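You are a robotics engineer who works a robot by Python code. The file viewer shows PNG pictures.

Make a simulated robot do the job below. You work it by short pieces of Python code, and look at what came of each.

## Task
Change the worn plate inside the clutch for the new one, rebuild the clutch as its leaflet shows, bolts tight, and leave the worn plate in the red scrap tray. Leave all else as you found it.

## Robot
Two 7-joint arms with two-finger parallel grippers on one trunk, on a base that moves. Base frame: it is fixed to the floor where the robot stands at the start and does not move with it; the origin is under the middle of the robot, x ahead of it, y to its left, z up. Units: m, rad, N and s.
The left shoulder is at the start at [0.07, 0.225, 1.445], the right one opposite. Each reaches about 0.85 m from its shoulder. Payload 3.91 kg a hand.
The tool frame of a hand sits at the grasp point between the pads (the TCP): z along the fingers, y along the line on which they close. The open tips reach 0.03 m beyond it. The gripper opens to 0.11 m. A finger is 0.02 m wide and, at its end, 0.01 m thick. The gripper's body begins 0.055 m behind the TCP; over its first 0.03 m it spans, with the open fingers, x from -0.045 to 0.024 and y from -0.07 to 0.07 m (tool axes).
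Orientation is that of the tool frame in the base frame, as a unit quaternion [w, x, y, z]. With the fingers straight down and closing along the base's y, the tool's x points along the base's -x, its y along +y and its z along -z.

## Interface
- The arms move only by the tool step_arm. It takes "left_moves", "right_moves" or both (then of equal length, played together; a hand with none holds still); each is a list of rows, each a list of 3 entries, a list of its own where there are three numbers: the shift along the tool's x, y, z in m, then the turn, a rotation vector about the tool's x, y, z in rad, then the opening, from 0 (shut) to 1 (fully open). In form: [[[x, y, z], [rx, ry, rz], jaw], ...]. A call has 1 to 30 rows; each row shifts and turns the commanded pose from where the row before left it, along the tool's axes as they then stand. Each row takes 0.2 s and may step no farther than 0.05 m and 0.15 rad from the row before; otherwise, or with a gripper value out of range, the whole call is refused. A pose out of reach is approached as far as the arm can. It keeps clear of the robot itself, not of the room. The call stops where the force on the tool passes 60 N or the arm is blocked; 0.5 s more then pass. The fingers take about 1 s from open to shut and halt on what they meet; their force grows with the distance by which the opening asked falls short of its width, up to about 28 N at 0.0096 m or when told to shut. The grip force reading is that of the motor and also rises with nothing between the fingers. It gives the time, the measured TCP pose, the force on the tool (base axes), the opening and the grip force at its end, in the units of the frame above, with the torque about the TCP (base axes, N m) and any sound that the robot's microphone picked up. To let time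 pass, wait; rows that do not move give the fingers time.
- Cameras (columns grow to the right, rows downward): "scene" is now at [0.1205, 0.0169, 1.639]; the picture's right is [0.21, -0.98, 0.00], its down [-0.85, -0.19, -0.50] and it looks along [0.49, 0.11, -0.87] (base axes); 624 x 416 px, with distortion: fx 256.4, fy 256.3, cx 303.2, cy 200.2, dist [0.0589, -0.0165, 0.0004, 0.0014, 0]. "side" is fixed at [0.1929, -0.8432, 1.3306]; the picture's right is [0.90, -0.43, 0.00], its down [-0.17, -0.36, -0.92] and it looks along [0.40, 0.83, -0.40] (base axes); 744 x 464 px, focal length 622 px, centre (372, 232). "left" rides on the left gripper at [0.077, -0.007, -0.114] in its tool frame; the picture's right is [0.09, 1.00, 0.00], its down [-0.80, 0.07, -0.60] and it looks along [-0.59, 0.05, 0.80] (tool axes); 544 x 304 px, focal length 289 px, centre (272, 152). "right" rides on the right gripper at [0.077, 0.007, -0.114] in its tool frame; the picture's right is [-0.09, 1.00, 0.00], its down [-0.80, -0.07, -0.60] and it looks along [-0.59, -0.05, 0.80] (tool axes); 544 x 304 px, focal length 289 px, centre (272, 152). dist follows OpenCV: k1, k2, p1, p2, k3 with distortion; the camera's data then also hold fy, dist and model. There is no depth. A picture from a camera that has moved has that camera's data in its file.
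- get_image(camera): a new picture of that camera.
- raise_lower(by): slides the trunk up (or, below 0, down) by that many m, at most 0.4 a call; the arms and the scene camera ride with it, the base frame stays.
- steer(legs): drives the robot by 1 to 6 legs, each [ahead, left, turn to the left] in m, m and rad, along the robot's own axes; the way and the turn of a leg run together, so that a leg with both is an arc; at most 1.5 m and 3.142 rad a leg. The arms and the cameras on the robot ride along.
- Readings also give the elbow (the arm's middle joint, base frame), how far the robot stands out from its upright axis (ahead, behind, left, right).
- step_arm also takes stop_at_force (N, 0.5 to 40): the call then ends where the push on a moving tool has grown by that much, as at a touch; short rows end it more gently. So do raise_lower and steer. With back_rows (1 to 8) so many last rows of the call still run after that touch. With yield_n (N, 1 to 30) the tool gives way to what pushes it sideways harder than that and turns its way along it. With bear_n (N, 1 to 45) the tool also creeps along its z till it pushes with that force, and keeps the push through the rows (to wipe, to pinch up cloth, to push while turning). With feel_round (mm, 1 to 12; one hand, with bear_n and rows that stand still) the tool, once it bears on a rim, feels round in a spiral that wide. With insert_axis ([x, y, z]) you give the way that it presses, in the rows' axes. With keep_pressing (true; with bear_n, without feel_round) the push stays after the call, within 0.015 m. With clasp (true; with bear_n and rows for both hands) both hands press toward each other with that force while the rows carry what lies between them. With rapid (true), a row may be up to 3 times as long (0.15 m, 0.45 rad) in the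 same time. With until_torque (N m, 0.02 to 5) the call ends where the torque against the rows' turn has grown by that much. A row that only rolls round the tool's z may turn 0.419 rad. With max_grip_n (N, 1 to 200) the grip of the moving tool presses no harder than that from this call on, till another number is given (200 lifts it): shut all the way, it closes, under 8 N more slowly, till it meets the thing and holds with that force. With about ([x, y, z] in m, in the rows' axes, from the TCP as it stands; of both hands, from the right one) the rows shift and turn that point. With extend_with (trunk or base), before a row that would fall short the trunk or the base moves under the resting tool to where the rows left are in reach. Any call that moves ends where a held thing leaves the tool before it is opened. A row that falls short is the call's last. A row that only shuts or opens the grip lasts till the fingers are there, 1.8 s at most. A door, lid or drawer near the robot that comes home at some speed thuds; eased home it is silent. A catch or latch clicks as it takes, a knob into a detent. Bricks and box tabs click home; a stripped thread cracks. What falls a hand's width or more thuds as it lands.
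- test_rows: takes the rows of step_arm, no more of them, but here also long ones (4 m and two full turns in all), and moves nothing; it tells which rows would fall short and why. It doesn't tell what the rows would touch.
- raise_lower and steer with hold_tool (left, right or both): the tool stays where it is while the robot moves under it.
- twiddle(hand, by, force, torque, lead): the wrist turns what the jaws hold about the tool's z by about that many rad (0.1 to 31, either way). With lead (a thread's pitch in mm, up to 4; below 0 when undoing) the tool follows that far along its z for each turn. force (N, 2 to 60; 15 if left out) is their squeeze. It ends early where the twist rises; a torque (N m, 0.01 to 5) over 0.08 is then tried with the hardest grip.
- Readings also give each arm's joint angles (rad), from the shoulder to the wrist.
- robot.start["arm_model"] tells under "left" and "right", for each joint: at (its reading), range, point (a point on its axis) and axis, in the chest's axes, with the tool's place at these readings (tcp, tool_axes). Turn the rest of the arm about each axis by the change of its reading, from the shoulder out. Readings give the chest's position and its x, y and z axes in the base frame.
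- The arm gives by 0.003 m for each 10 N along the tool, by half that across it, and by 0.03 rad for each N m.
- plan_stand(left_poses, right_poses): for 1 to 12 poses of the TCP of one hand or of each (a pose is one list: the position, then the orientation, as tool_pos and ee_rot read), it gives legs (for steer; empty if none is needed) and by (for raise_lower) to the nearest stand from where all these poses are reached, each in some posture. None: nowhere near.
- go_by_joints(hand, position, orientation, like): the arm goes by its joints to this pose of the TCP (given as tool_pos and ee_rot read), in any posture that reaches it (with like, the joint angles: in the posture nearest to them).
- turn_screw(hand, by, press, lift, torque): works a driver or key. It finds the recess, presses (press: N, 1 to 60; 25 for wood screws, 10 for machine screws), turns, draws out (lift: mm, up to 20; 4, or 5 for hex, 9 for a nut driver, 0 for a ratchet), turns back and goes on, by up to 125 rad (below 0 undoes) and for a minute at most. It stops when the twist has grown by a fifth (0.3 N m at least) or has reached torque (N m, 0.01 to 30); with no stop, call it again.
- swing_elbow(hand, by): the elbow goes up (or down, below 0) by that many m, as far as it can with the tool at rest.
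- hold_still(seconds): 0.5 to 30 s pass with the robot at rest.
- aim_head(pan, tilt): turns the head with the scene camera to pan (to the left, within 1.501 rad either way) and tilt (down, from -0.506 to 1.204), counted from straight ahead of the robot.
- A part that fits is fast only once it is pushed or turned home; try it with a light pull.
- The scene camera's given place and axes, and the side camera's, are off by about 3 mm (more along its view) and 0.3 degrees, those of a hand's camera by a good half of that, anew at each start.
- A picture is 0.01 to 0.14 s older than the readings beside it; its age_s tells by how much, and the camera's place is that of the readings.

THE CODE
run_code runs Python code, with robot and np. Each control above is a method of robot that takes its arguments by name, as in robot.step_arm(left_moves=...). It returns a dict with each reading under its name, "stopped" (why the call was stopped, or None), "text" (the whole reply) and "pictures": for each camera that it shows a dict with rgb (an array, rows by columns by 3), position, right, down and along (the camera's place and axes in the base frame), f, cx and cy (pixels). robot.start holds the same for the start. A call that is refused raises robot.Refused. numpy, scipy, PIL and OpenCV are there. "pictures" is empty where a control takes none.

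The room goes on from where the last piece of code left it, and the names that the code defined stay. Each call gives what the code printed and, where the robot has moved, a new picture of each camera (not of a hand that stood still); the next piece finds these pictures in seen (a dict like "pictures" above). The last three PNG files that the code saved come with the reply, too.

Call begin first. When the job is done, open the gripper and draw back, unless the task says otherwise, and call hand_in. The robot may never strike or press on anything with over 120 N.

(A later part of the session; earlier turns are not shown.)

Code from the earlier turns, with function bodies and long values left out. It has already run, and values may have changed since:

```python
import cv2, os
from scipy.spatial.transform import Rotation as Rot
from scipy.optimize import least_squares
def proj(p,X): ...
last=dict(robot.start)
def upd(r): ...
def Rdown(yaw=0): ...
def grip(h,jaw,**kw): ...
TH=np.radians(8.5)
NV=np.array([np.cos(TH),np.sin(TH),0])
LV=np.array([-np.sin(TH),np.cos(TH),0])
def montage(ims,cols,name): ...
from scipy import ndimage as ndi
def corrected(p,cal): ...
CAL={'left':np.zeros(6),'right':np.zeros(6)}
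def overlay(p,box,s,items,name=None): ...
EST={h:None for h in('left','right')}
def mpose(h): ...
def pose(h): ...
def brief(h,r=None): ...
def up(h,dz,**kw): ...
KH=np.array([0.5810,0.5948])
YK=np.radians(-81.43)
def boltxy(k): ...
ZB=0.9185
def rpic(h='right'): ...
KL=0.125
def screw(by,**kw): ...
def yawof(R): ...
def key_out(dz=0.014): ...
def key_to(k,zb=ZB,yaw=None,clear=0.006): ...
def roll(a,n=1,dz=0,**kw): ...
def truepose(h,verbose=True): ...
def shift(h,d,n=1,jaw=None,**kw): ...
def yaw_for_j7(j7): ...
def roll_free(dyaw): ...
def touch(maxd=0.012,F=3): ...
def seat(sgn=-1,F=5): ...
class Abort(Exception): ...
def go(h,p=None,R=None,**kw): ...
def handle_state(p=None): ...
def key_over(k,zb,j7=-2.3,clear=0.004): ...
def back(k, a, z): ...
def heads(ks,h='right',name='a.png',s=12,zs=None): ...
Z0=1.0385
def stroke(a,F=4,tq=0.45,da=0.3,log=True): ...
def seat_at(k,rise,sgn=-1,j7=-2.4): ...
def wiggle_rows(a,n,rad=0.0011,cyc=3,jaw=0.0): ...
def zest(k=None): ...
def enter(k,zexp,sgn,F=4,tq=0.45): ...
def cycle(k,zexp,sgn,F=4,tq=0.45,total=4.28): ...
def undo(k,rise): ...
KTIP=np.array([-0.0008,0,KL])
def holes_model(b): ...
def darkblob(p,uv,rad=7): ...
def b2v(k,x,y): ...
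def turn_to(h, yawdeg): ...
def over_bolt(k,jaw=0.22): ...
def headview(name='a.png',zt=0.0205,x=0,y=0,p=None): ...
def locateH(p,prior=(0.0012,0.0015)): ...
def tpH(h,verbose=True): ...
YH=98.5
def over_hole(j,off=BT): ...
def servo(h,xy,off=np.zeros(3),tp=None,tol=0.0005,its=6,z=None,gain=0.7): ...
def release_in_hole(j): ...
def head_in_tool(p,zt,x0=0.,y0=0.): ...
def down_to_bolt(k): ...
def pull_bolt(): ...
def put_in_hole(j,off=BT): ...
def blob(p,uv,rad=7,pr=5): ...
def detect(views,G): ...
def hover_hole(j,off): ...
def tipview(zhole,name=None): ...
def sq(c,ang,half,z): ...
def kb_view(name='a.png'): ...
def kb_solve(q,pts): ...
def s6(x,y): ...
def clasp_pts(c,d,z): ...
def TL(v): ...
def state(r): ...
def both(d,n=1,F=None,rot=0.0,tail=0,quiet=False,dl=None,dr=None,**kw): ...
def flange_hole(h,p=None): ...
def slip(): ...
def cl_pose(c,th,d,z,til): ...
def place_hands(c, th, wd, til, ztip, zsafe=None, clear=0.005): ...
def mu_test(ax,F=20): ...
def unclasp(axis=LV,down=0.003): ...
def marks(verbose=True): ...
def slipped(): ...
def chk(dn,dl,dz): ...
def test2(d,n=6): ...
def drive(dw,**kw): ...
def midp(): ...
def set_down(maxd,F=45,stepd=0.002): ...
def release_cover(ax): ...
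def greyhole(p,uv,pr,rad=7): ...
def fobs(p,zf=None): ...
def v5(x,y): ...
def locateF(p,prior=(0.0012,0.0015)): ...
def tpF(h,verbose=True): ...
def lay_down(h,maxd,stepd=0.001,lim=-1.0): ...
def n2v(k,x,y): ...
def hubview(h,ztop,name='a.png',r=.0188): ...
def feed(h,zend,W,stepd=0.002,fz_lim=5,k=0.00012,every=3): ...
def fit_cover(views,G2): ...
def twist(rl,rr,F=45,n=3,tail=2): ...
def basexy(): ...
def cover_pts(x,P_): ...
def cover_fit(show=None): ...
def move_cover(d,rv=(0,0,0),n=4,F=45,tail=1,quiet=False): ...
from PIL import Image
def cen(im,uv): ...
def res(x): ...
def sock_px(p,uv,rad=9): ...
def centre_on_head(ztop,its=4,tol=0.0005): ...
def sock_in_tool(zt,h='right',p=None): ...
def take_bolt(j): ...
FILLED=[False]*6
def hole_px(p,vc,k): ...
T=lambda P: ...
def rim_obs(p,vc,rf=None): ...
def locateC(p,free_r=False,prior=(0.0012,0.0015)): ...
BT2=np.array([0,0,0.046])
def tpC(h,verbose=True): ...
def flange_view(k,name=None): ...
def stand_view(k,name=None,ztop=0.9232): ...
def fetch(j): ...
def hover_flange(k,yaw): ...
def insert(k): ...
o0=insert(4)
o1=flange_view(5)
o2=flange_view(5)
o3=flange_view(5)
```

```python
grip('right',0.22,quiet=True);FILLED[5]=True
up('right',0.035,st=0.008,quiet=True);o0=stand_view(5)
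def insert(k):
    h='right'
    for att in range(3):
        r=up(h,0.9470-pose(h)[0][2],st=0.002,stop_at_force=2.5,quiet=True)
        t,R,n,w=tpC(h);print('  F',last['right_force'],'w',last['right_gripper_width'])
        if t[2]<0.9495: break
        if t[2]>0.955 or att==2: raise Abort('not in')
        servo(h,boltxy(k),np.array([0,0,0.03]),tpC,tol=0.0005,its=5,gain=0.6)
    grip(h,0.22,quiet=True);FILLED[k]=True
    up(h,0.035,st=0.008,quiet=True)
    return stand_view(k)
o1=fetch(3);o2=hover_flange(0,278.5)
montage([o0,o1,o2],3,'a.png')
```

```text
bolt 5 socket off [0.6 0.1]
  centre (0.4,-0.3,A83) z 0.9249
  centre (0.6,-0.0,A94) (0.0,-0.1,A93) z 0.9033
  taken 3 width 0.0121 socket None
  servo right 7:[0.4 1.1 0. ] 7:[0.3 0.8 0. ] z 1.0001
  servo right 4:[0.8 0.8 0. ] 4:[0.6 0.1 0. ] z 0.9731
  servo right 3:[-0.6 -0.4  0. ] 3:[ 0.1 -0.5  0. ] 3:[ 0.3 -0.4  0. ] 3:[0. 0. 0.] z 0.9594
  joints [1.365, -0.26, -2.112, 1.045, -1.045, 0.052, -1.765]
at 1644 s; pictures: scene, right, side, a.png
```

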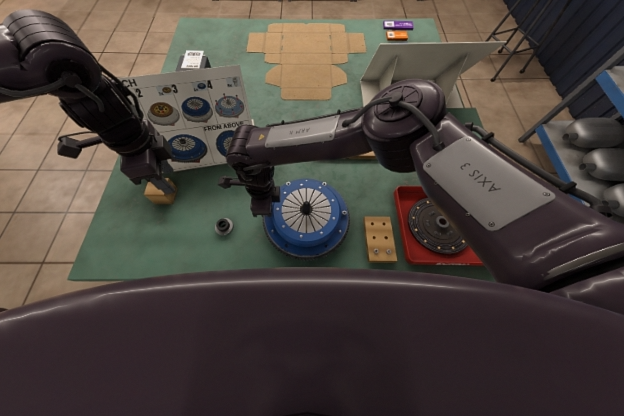

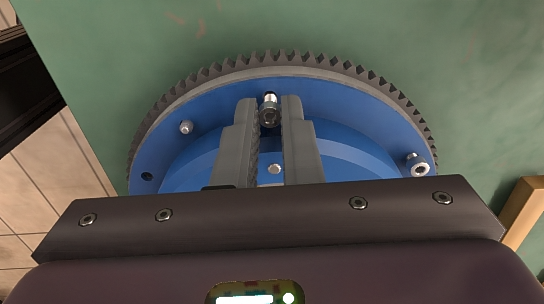

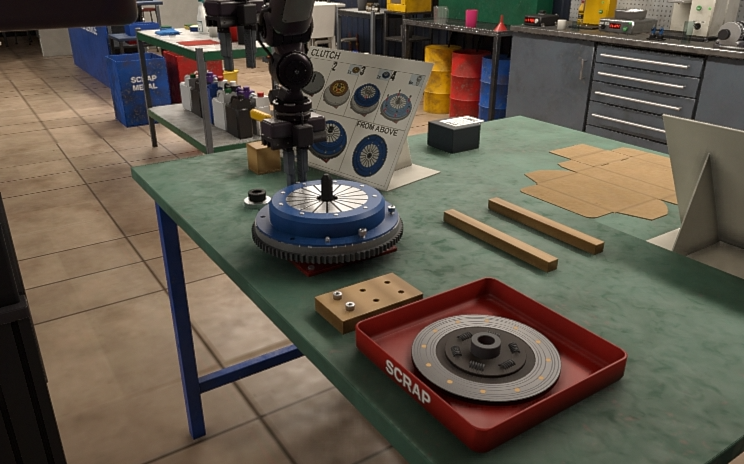

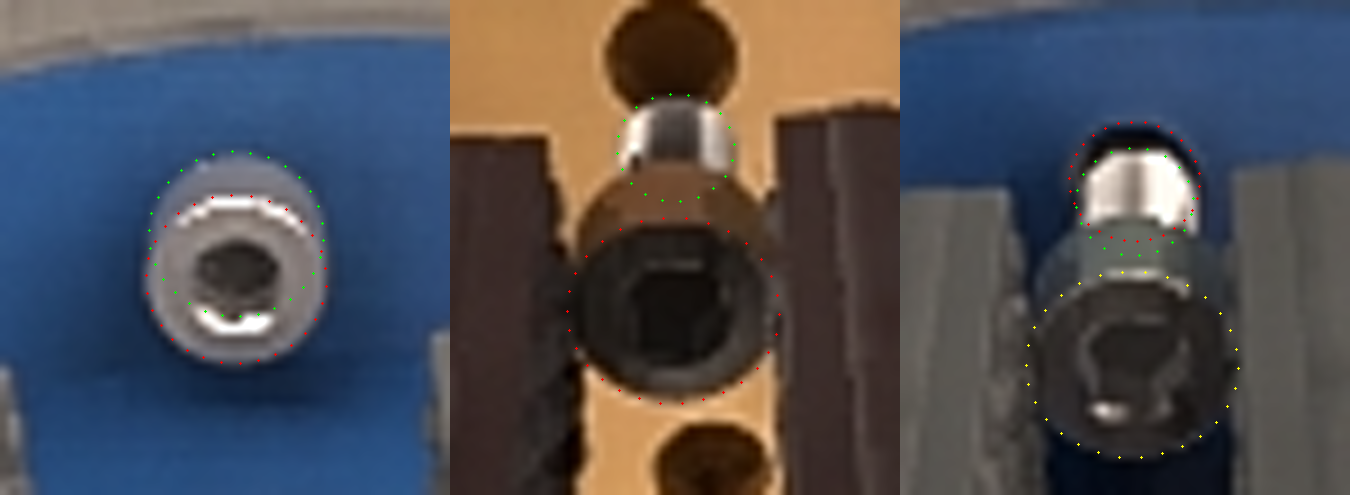

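```python
o0=insert(0)
o1=fetch(0);o2=hover_flange(1,338.5)
montage([o0,o1,o2],3,'a.png')
```

```text
trueC (0, 0, 38) [0.5421 0.2292 0.9476] [0.0034 0.0005] cost 1.7
  F [-0.3, -0.9, 0.6] w 0.0121
  bolt 0 socket off [0.5 0.2]
  centre (-1.2,-1.8,A84) (-0.5,-0.4,A83) z 0.9243
  centre (-0.2,-0.6,A93) (0.2,-0.4,A95) z 0.9028
  taken 0 width 0.0121 socket None
  servo right 5:[-2.   1.4  0. ] 5:[ 0.5 -0.1  0. ] z 0.9996
  servo right 3:[ 1.  -0.4  0. ] 3:[ 0.8 -0.3  0. ] 2:[-0.1 -0.3  0. ] z 0.9730
  servo right 2:[-0.2 -0.3  0. ] z 0.9605
  joints [1.522, -0.127, -2.246, 1.616, -0.902, -0.079, -2.449]
at 1673 s; pictures: scene, right, side, a.png
```

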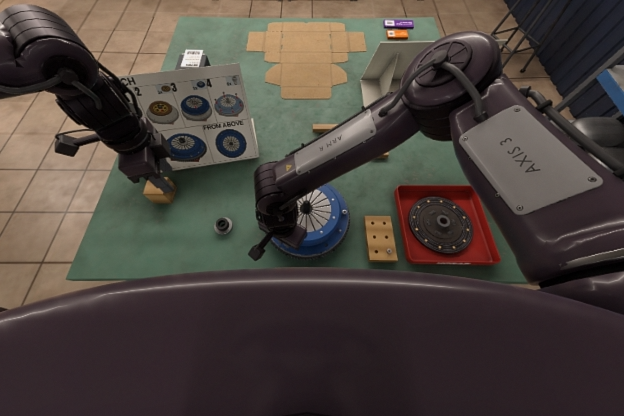

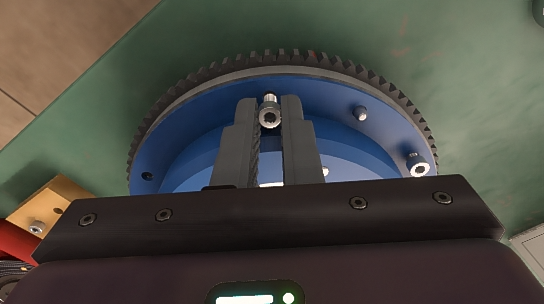

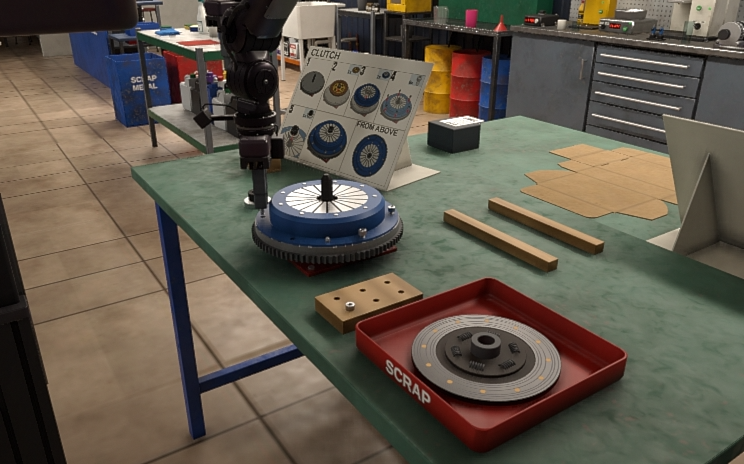

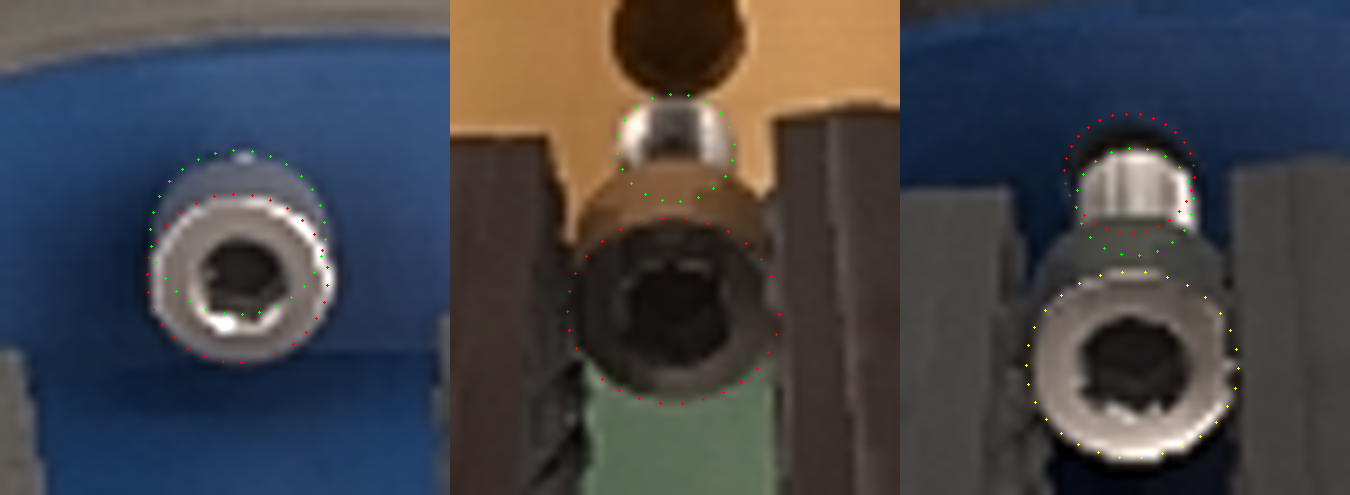

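```python
o0=insert(1)
o1=fetch(1);o2=hover_flange(2,38.5)
montage([o0,o1,o2],3,'a.png')
```

```text
trueC (0, 0, 35) [0.4532 0.158  0.9463] [ 0.0002 -0.001 ] cost 1.8
  F [0.6, -0.2, -1.6] w 0.0121
  bolt 1 socket off [-0.1  0.1]
right t 1680.3 p [ 0.4906 -0.1269  1.0443] est [ 0.4906 -0.1269  1.0443] tilt [-0.001 -0.004] yaw -21.6 F [0.1, 1.2, 0.6] T [0.0, 0.02, 0.02] w 0.0251 ff 0.1 stop: None
   >> right hand out of reach, approached as far as the arm can: row 7 (row 7: joint 3, 7 at its end (1 is at the shoulder); short by 0.013 m and 0.017 rad)
Traceback (most recent call last):
  File "code139", line 2, in <module>
    o1=fetch(1);o2=hover_flange(2,38.5)
  File "code133", line 4, in fetch
    go(h,np.r_[HOLES[j][:2],1.045],Rdown(yawof(R)));turn_to(h,YH);R=Rdown(np.radians(YH))
    ~~^^^^^^^^^^^^^^^^^^^^^^^^^^^^^^^^^^^^^^^^^^^^^
  File "code47", line 5, in go
    if r['stopped'] or 'out of reach' in r['text']: raise Abort(r['stopped'] or 'out of reach')
                                                    ^^^^^^^^^^^^^^^^^^^^^^^^^^^^^^^^^^^^^^^^^^^
Abort: out of reach
at 1680 s; pictures: scene, right, side
```

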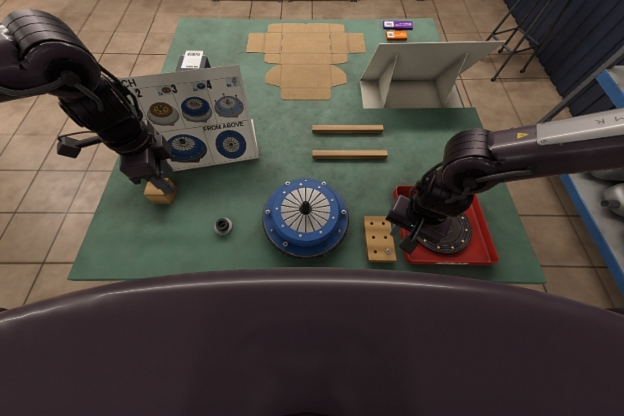

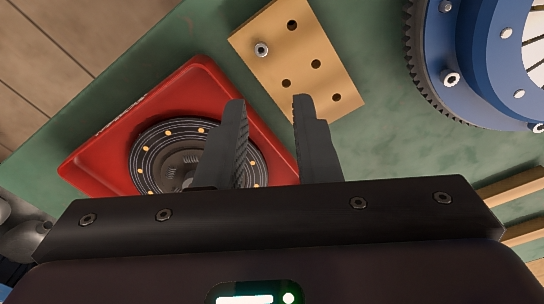

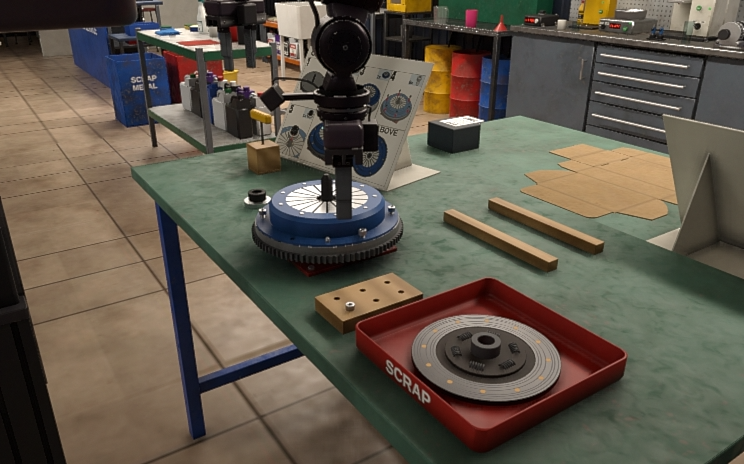

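```python
print(last['right_joint angles'],last['right_elbow'])
turn_to('right',YH);print(last['right_joint angles'],last['right_elbow'])
if last['right_joint angles'][2]<-2.6:
    r=upd(robot.swing_elbow(hand='right',by=-0.08));EST['right']=mpose('right');print(last['right_joint angles'],last['right_elbow'])
o1=fetch(1);o2=hover_flange(2,38.5)
montage([o0,o1,o2],3,'a.png')
```

```text
[1.948, 0.874, -2.555, 2.227, -0.871, -0.194, -3.023] [0.4603, -0.3417, 1.496]
[1.438, 1.103, -1.925, 2.196, -1.216, -0.321, 1.056] [0.4203, -0.3866, 1.4098]
  centre (0.6,-1.3,A81) (0.4,-0.8,A80) z 0.9250
  centre (-0.1,0.7,A94) (-0.2,-0.1,A94) z 0.9027
  taken 1 width 0.0127 socket None
  servo right 5:[-1.2  0.2  0. ] 5:[ 0.2 -0.   0. ] z 0.9990
  servo right 3:[ 0.3 -0.7  0. ] z 0.9730
  servo right 2:[-0.   0.2  0. ] z 0.9598
  joints [1.311, 0.393, -2.028, 1.833, -1.079, -0.374, 2.452]
at 1702 s; pictures: scene, right, side, a.png
```

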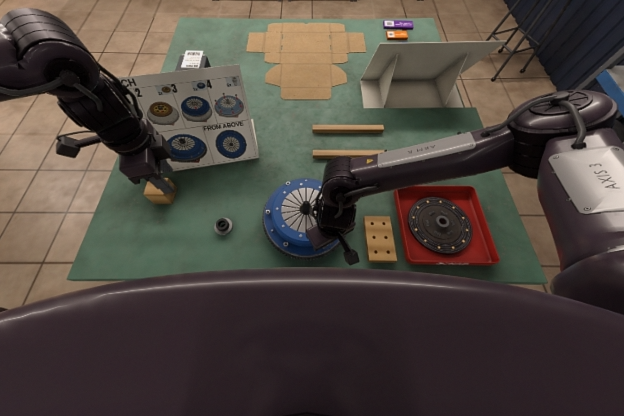

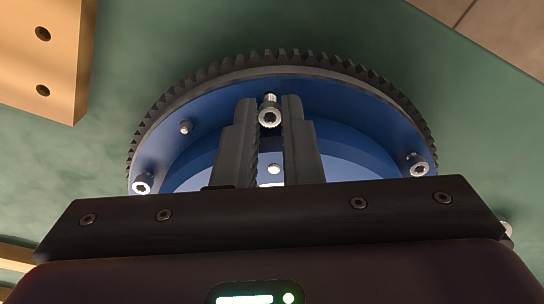

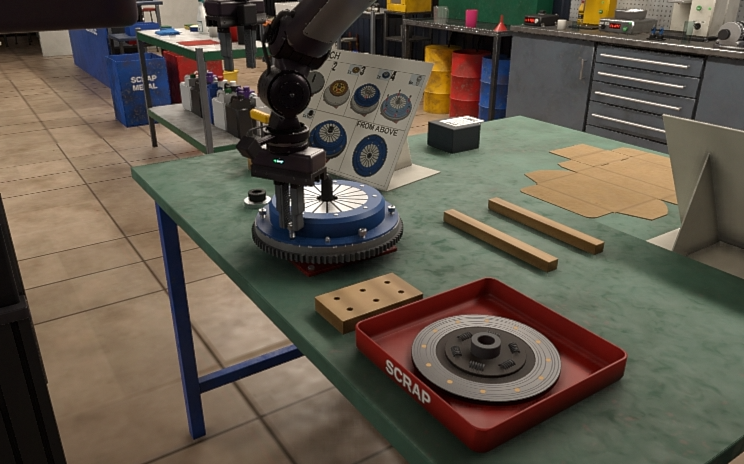

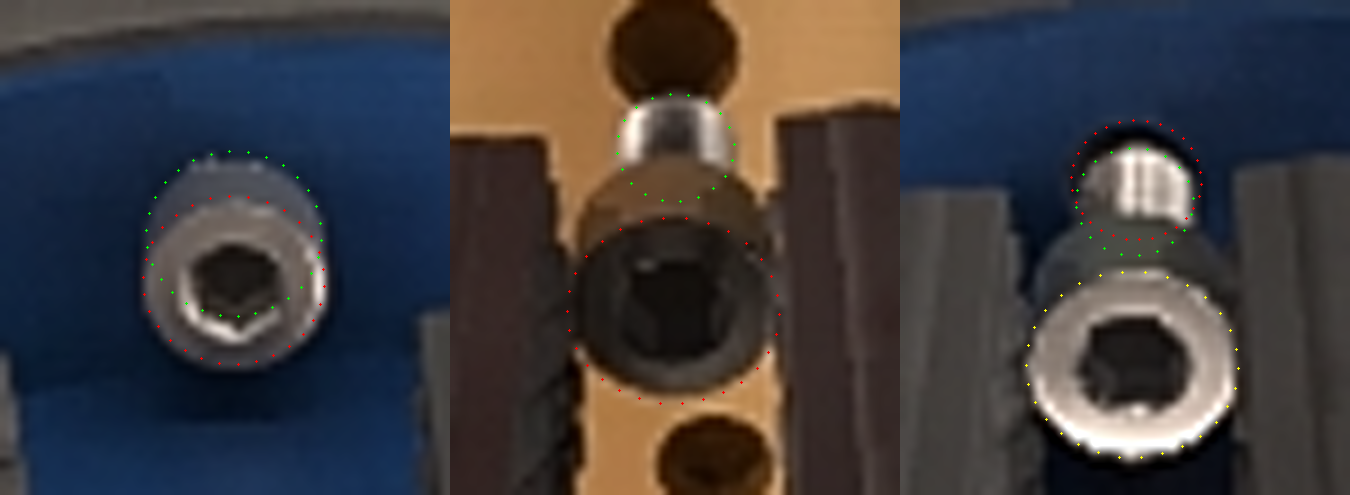

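```python
o0=insert(2)
h='right';p,R=pose(h);go(h,[p[0],p[1],1.06],Rdown(yawof(R)));turn_to(h,YH)
go(h,[0.50,-0.22,1.10],Rdown(np.radians(YH)))
Image.fromarray(o0).save('a.png')
```

```text
trueC (0, 0, 35) [0.4696 0.0452 0.9485] [0.0023 0.0053] cost 2.4
  F [2.5, 0.4, -0.7] w 0.0126
  bolt 2 socket off [-0.9 -0.1]
at 1711 s; pictures: scene, right, side, a.png
```

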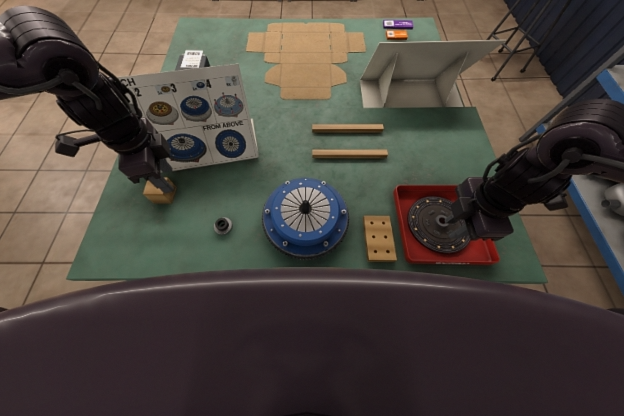

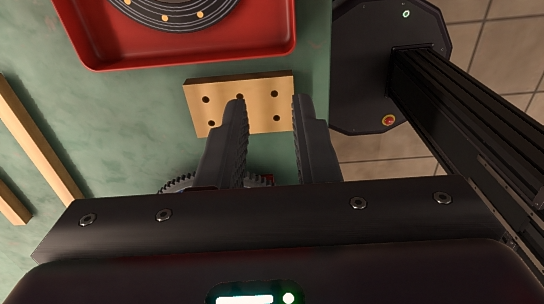

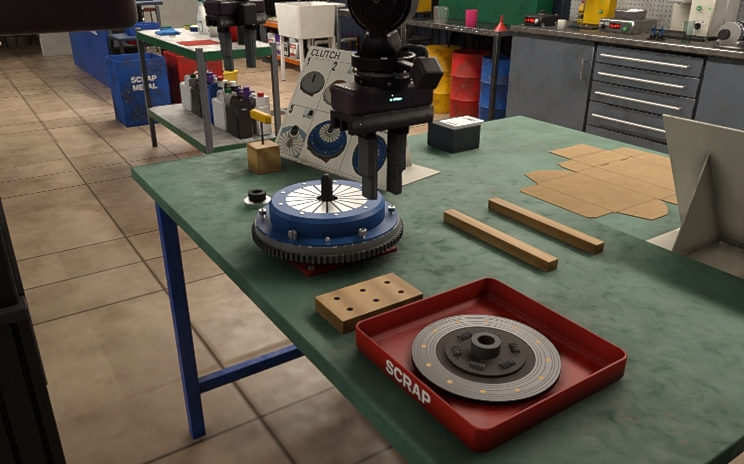

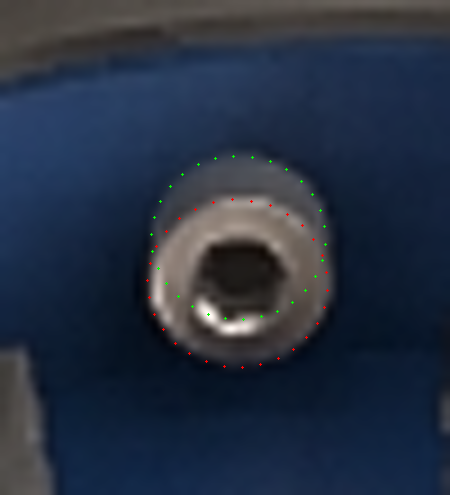

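```python
h='left';EST[h]=mpose(h);print(YK,KH,KTIP,KL,Z0,ZB)
yk=YK if abs(YK)<7 else np.radians(YK)
RK=Rdown(yk)
go(h,[0.5803,0.5943,1.12],RK,jaw=0.36)
go(h,[0.5803,0.5943,1.05],RK)
def handle_pts(c,ang,z,L=0.04,r=0.01):
    d=np.array([np.cos(ang),np.sin(ang),0]);n=np.array([-d[1],d[0],0]);c=np.r_[c,z]
    return np.array([c+s*d+t*n for s in np.linspace(-L,L,9) for t in(-r,r)])
p=corrected(rpic(h),CAL[h])
overlay(p,(180,0,370,190),6,[handle_pts(KH,yk,0.9816),sq(KH,TH,0.03,0.911)],'a.png');brief(h,last);print(last['left_joint angles'])
```

```text
-1.4212216098989827 [0.581  0.5948] [-0.0008  0.      0.125 ] 0.125 1.0385 0.9185
left t 1714.1 p [0.581  0.5943 1.0503] est [0.5805 0.5943 1.0501] tilt [0. 0.] yaw -81.2 F [0.8, -0.3, -0.5] T [0.02, -0.04, -0.05] w 0.0393 ff 0.0 stop: None
[1.665, 0.946, -2.192, 1.164, -1.08, 0.258, 0.265]
at 1714 s; pictures: scene, left, side, a.png
```

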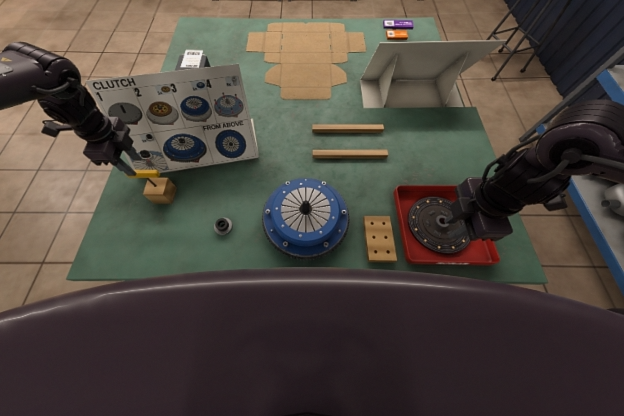

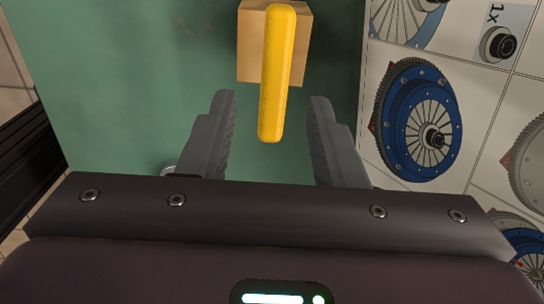

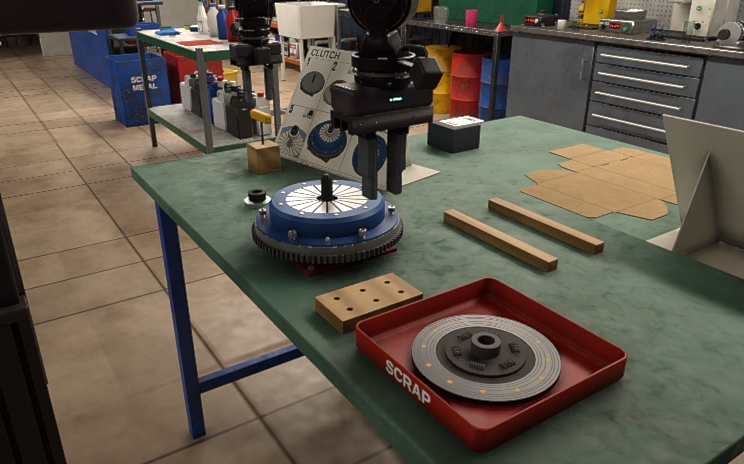

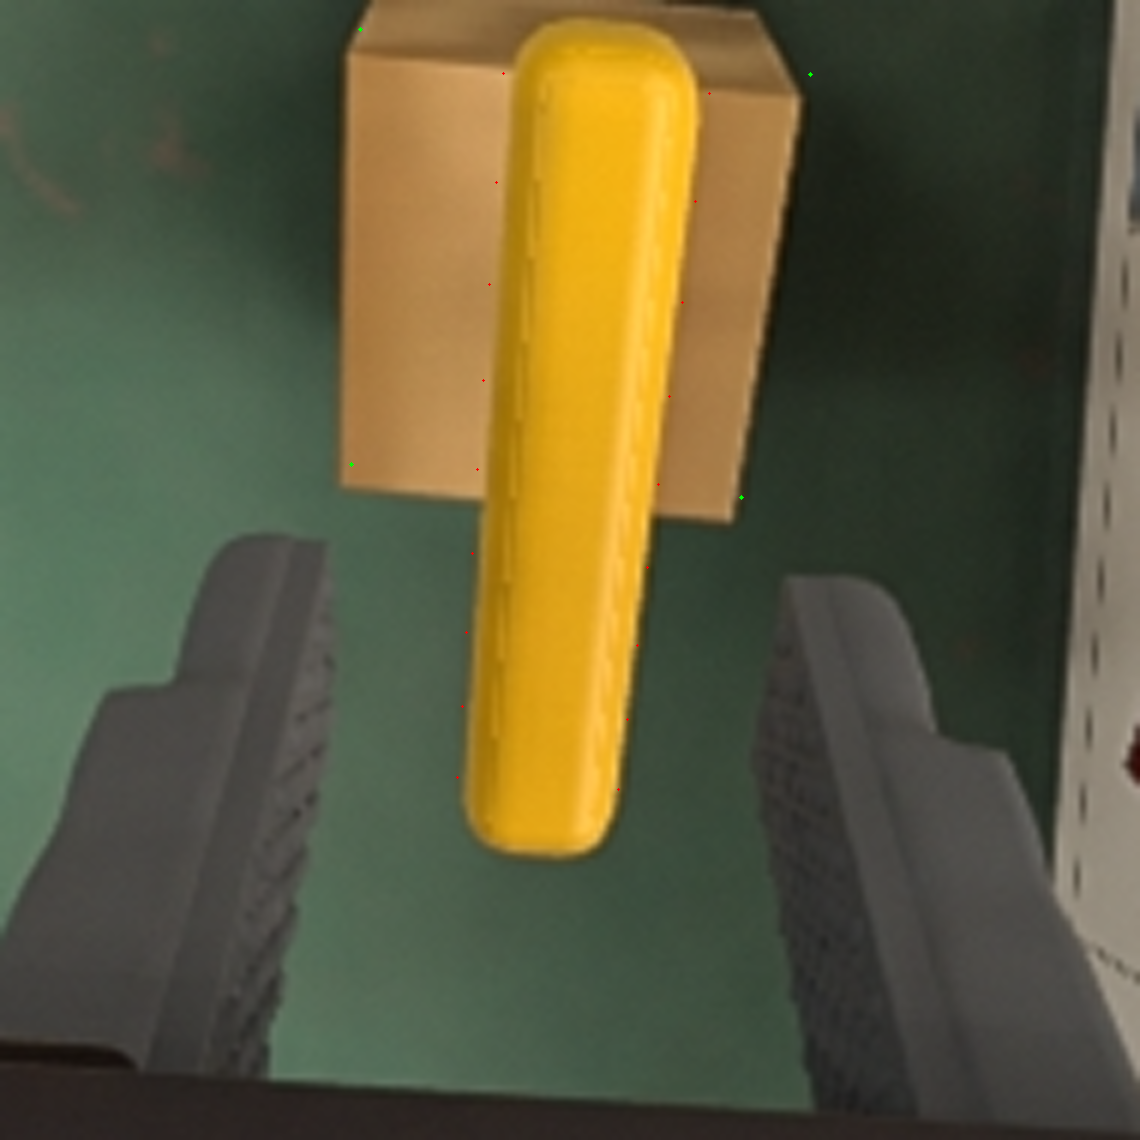

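```python
def hmask(p):
    im=p['rgb'].astype(np.float32);return np.clip(((im[...,0]+im[...,1])/2/(im[...,2]+12)-2.0)/1.5,0,1)*(im[...,0]>70)
def sil(p):
    m=cv2.resize(hmask(p),None,fx=4,fy=4,interpolation=cv2.INTER_LINEAR)>0.5
    lab,n=ndi.label(m);k=1+np.argmax(ndi.sum(m,lab,range(1,n+1)));m=ndi.binary_fill_holes(lab==k)
    c=max(cv2.findContours(m.astype(np.uint8),cv2.RETR_EXTERNAL,cv2.CHAIN_APPROX_NONE)[0],key=len)[:,0,:]
    return (c+.5)/4-.5
KV=[(rpic('left'),mpose('left'))]
for z in(1.035,1.02):
    go('left',[0.5803,0.5935,z],RK,st=0.01);KV.append((rpic('left'),mpose('left')))
sph=np.array([[np.cos(a)*np.cos(b),np.sin(a)*np.cos(b),np.sin(b)] for a in np.linspace(0,2*np.pi,20,endpoint=False) for b in np.linspace(-1.57,1.57,11)])
dirs=np.array([[np.cos(a),np.sin(a)] for a in np.linspace(0,2*np.pi,24,endpoint=False)])
def rbox(c,ang,L,w,hh,r):
    Rz=Rot.from_rotvec([0,0,ang]).as_matrix()
    cs=np.array([[i*(L-r),j*(w-r),k*(hh-r)] for i in(-1,1) for j in(-1,1) for k in(-1,1)])
    return (cs[:,None]+r*sph[None]).reshape(-1,3)@Rz.T+c
S_=[sil(v[0]) for v in KV]
for s_ in S_: print(s_.min(0),s_.max(0))
def res(x):
    o=[]
    for i,(v,_) in enumerate(KV):
        w=corrected(v,CAL['left']);P=proj(w,rbox(x[:3]+x[8+3*i:11+3*i],x[3],*x[4:8]))
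        e=(P@dirs.T).max(0)-(S_[i]@dirs.T).max(0)
        if S_[i][:,1].min()<1: e=e*(dirs[:,1]>-0.1)
        o.append(e/0.4)
    return np.r_[np.ravel(o),x[8:]/0.0008,(x[2]-0.9816)/0.001,(x[5]-x[6])/0.001]
s=least_squares(res,np.r_[KH,0.9816,yk,0.045,0.009,0.009,0.005,np.zeros(9)],x_scale=1e-3);print(s.x.round(4),s.cost)
for i,(v,(t,R)) in enumerate(KV): print('centre in tool',((s.x[:3]+s.x[8+3*i:11+3*i]-t)@R*1000).round(1))
kb_view('a.png');brief('left',last)
```

```text
[258.375   4.125] [296.375 141.125]
[257.875   5.625] [299.125 151.625]
[257.625  12.875] [301.125 166.375]
[ 0.5815  0.5951  0.9815 -1.4159  0.0453  0.0087  0.0089  0.006  -0.0002 -0.0013  0.0002  0.0003  0.0001  0.0002 -0.0001  0.0013 -0.0004] 32.550193959988015
centre in tool [-0.5  0.2 68.6]
centre in tool [ 1.2  0.2 52.9]
centre in tool [ 1.1  2.3 38.2]
left t 1716.2 p [0.5793 0.595  1.0193] est [0.58   0.5939 1.0198] tilt [0. 0.] yaw -81.2 F [-0.1, 0.6, -0.2] T [0.03, 0.01, 0.01] w 0.0393 ff 0.0 stop: None
at 1716 s; pictures: scene, left, side, a.png
```

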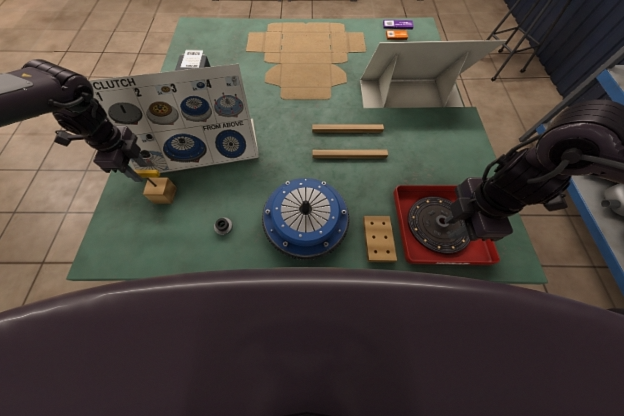

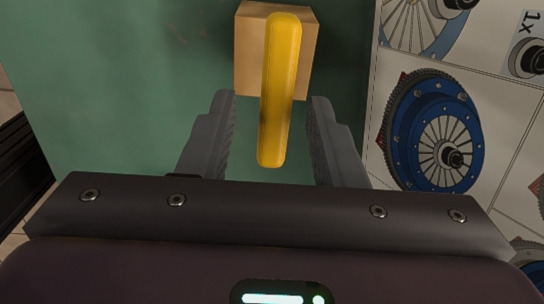

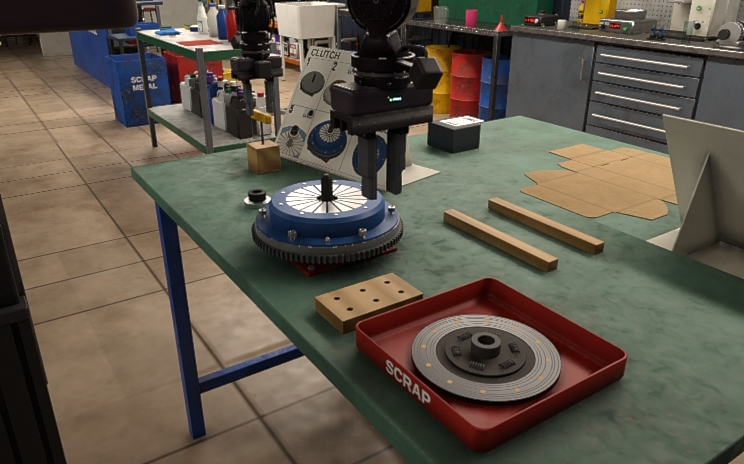

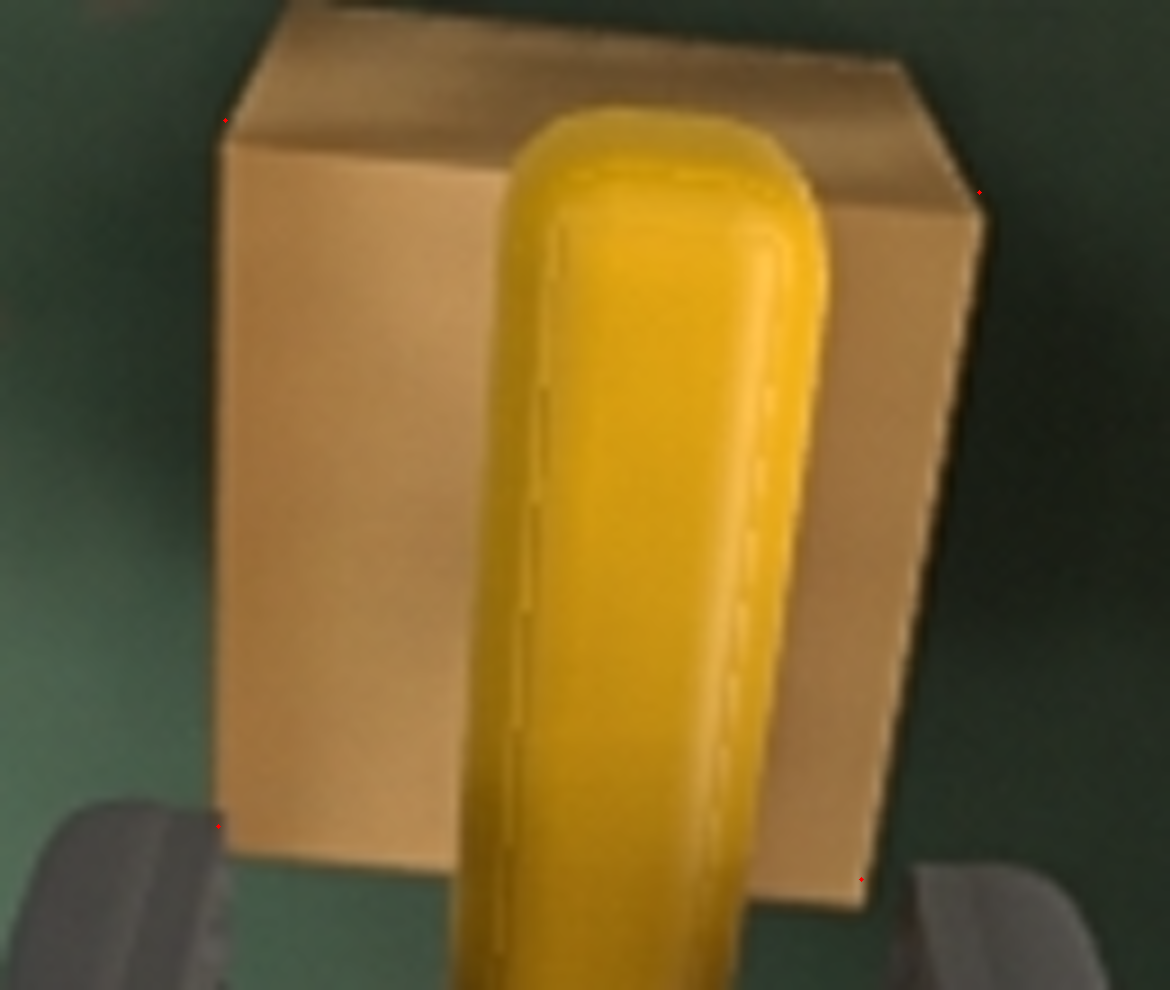

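```python
go('left',[0.5803,0.5935,1.06],RK)
go('left',np.r_[KH-0.085*NV[:2],1.06],RK)
turn_to('left',8.5);R8=Rdown(np.radians(8.5))
go('left',np.r_[KH-0.085*NV[:2],1.0],R8)
p=corrected(rpic('left'),CAL['left'])
axp=np.array([np.r_[KH,z] for z in np.arange(0.911,0.99,0.005)])
overlay(p,(180,70,370,230),6,[axp,sq(KH,TH,0.03,0.911),rbox(np.r_[KH,0.9815],yk,.0453,.009,.009,.0001)[::55]],'a.png');brief('left',last)
```

```text
left t 1721.5 p [0.4962 0.5821 1.0004] est [0.4967 0.5822 1.0001] tilt [-0.     0.002] yaw 8.5 F [-0.3, 0.9, -0.2] T [-0.01, 0.01, 0.02] w 0.0393 ff 0.0 stop: None
at 1721 s; pictures: scene, left, side, a.png
```

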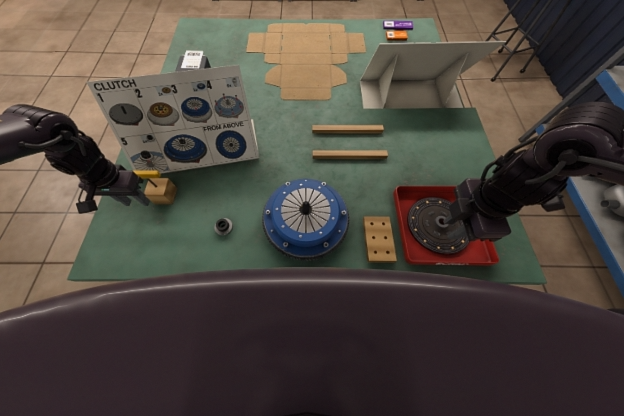

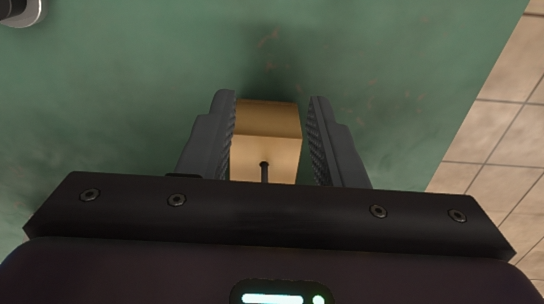

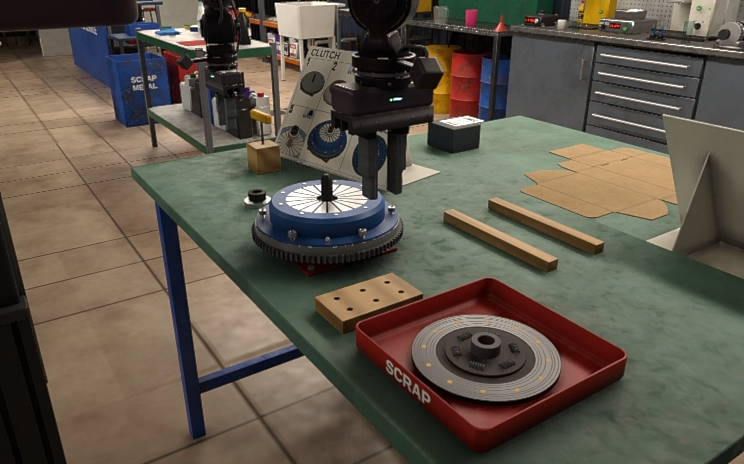

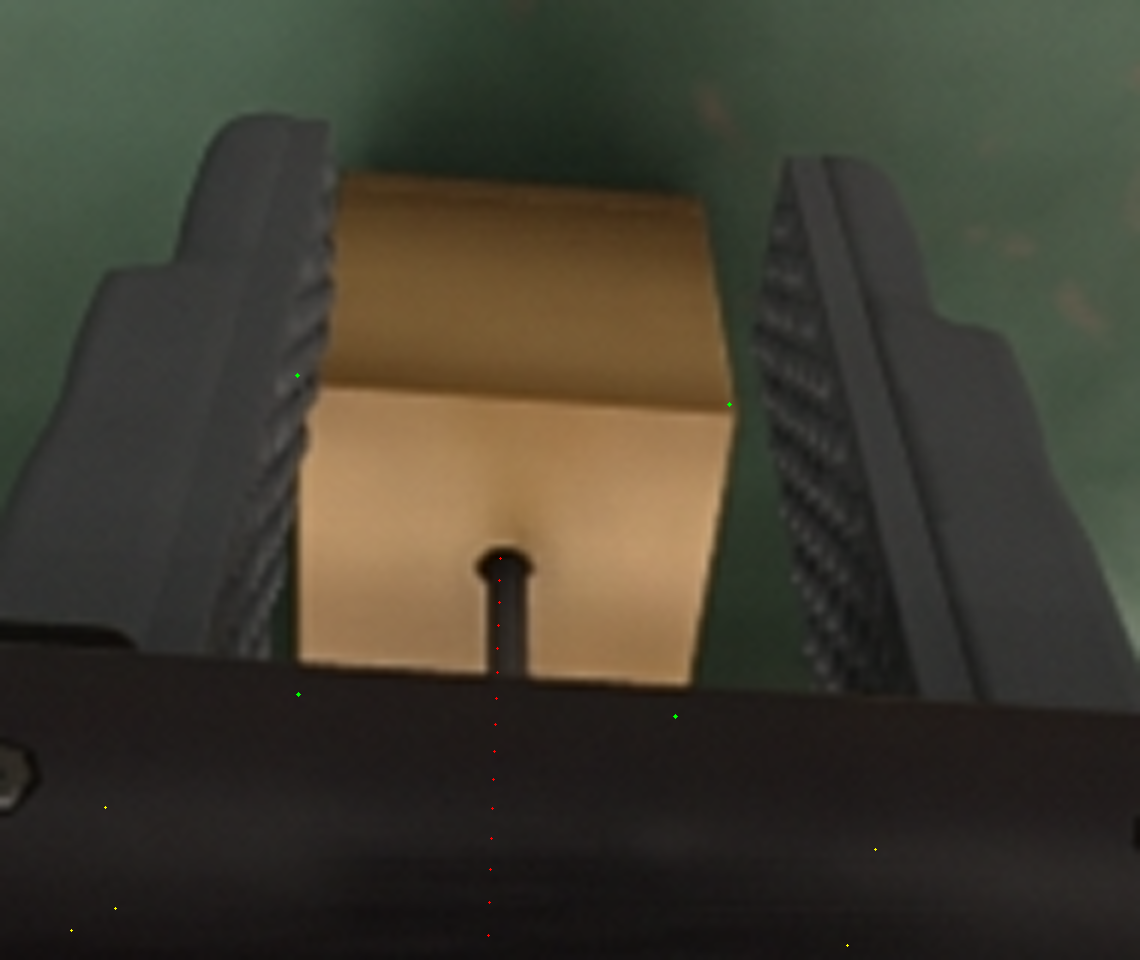

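```python
go('left',np.r_[KH-0.085*NV[:2],1.09],R8,jaw=0.8,tail=2)
KV2=[(rpic('left'),mpose('left'))]
go('left',np.r_[KH-0.06*NV[:2],1.085],R8)
KV2+=[(rpic('left'),mpose('left'))]
ims=[]
for v,_ in KV2:
    p=corrected(v,CAL['left'])
    ims.append(overlay(p,(190,50,360,190),7,[axp,sq(KH,TH,0.03,0.911),np.array([np.r_[KH,0.9815]+s_*0.0453*LV for s_ in(-1,1)])]))
montage(ims,1,'a.png');brief('left',last)
```

```text
left t 1724.3 p [0.5206 0.5858 1.0854] est [0.5213 0.5859 1.0851] tilt [0.002 0.   ] yaw 8.5 F [-0.8, -0.5, -0.2] T [0.02, -0.02, 0.01] w 0.088 ff 0.0 stop: None
at 1724 s; pictures: scene, left, side, a.png
```

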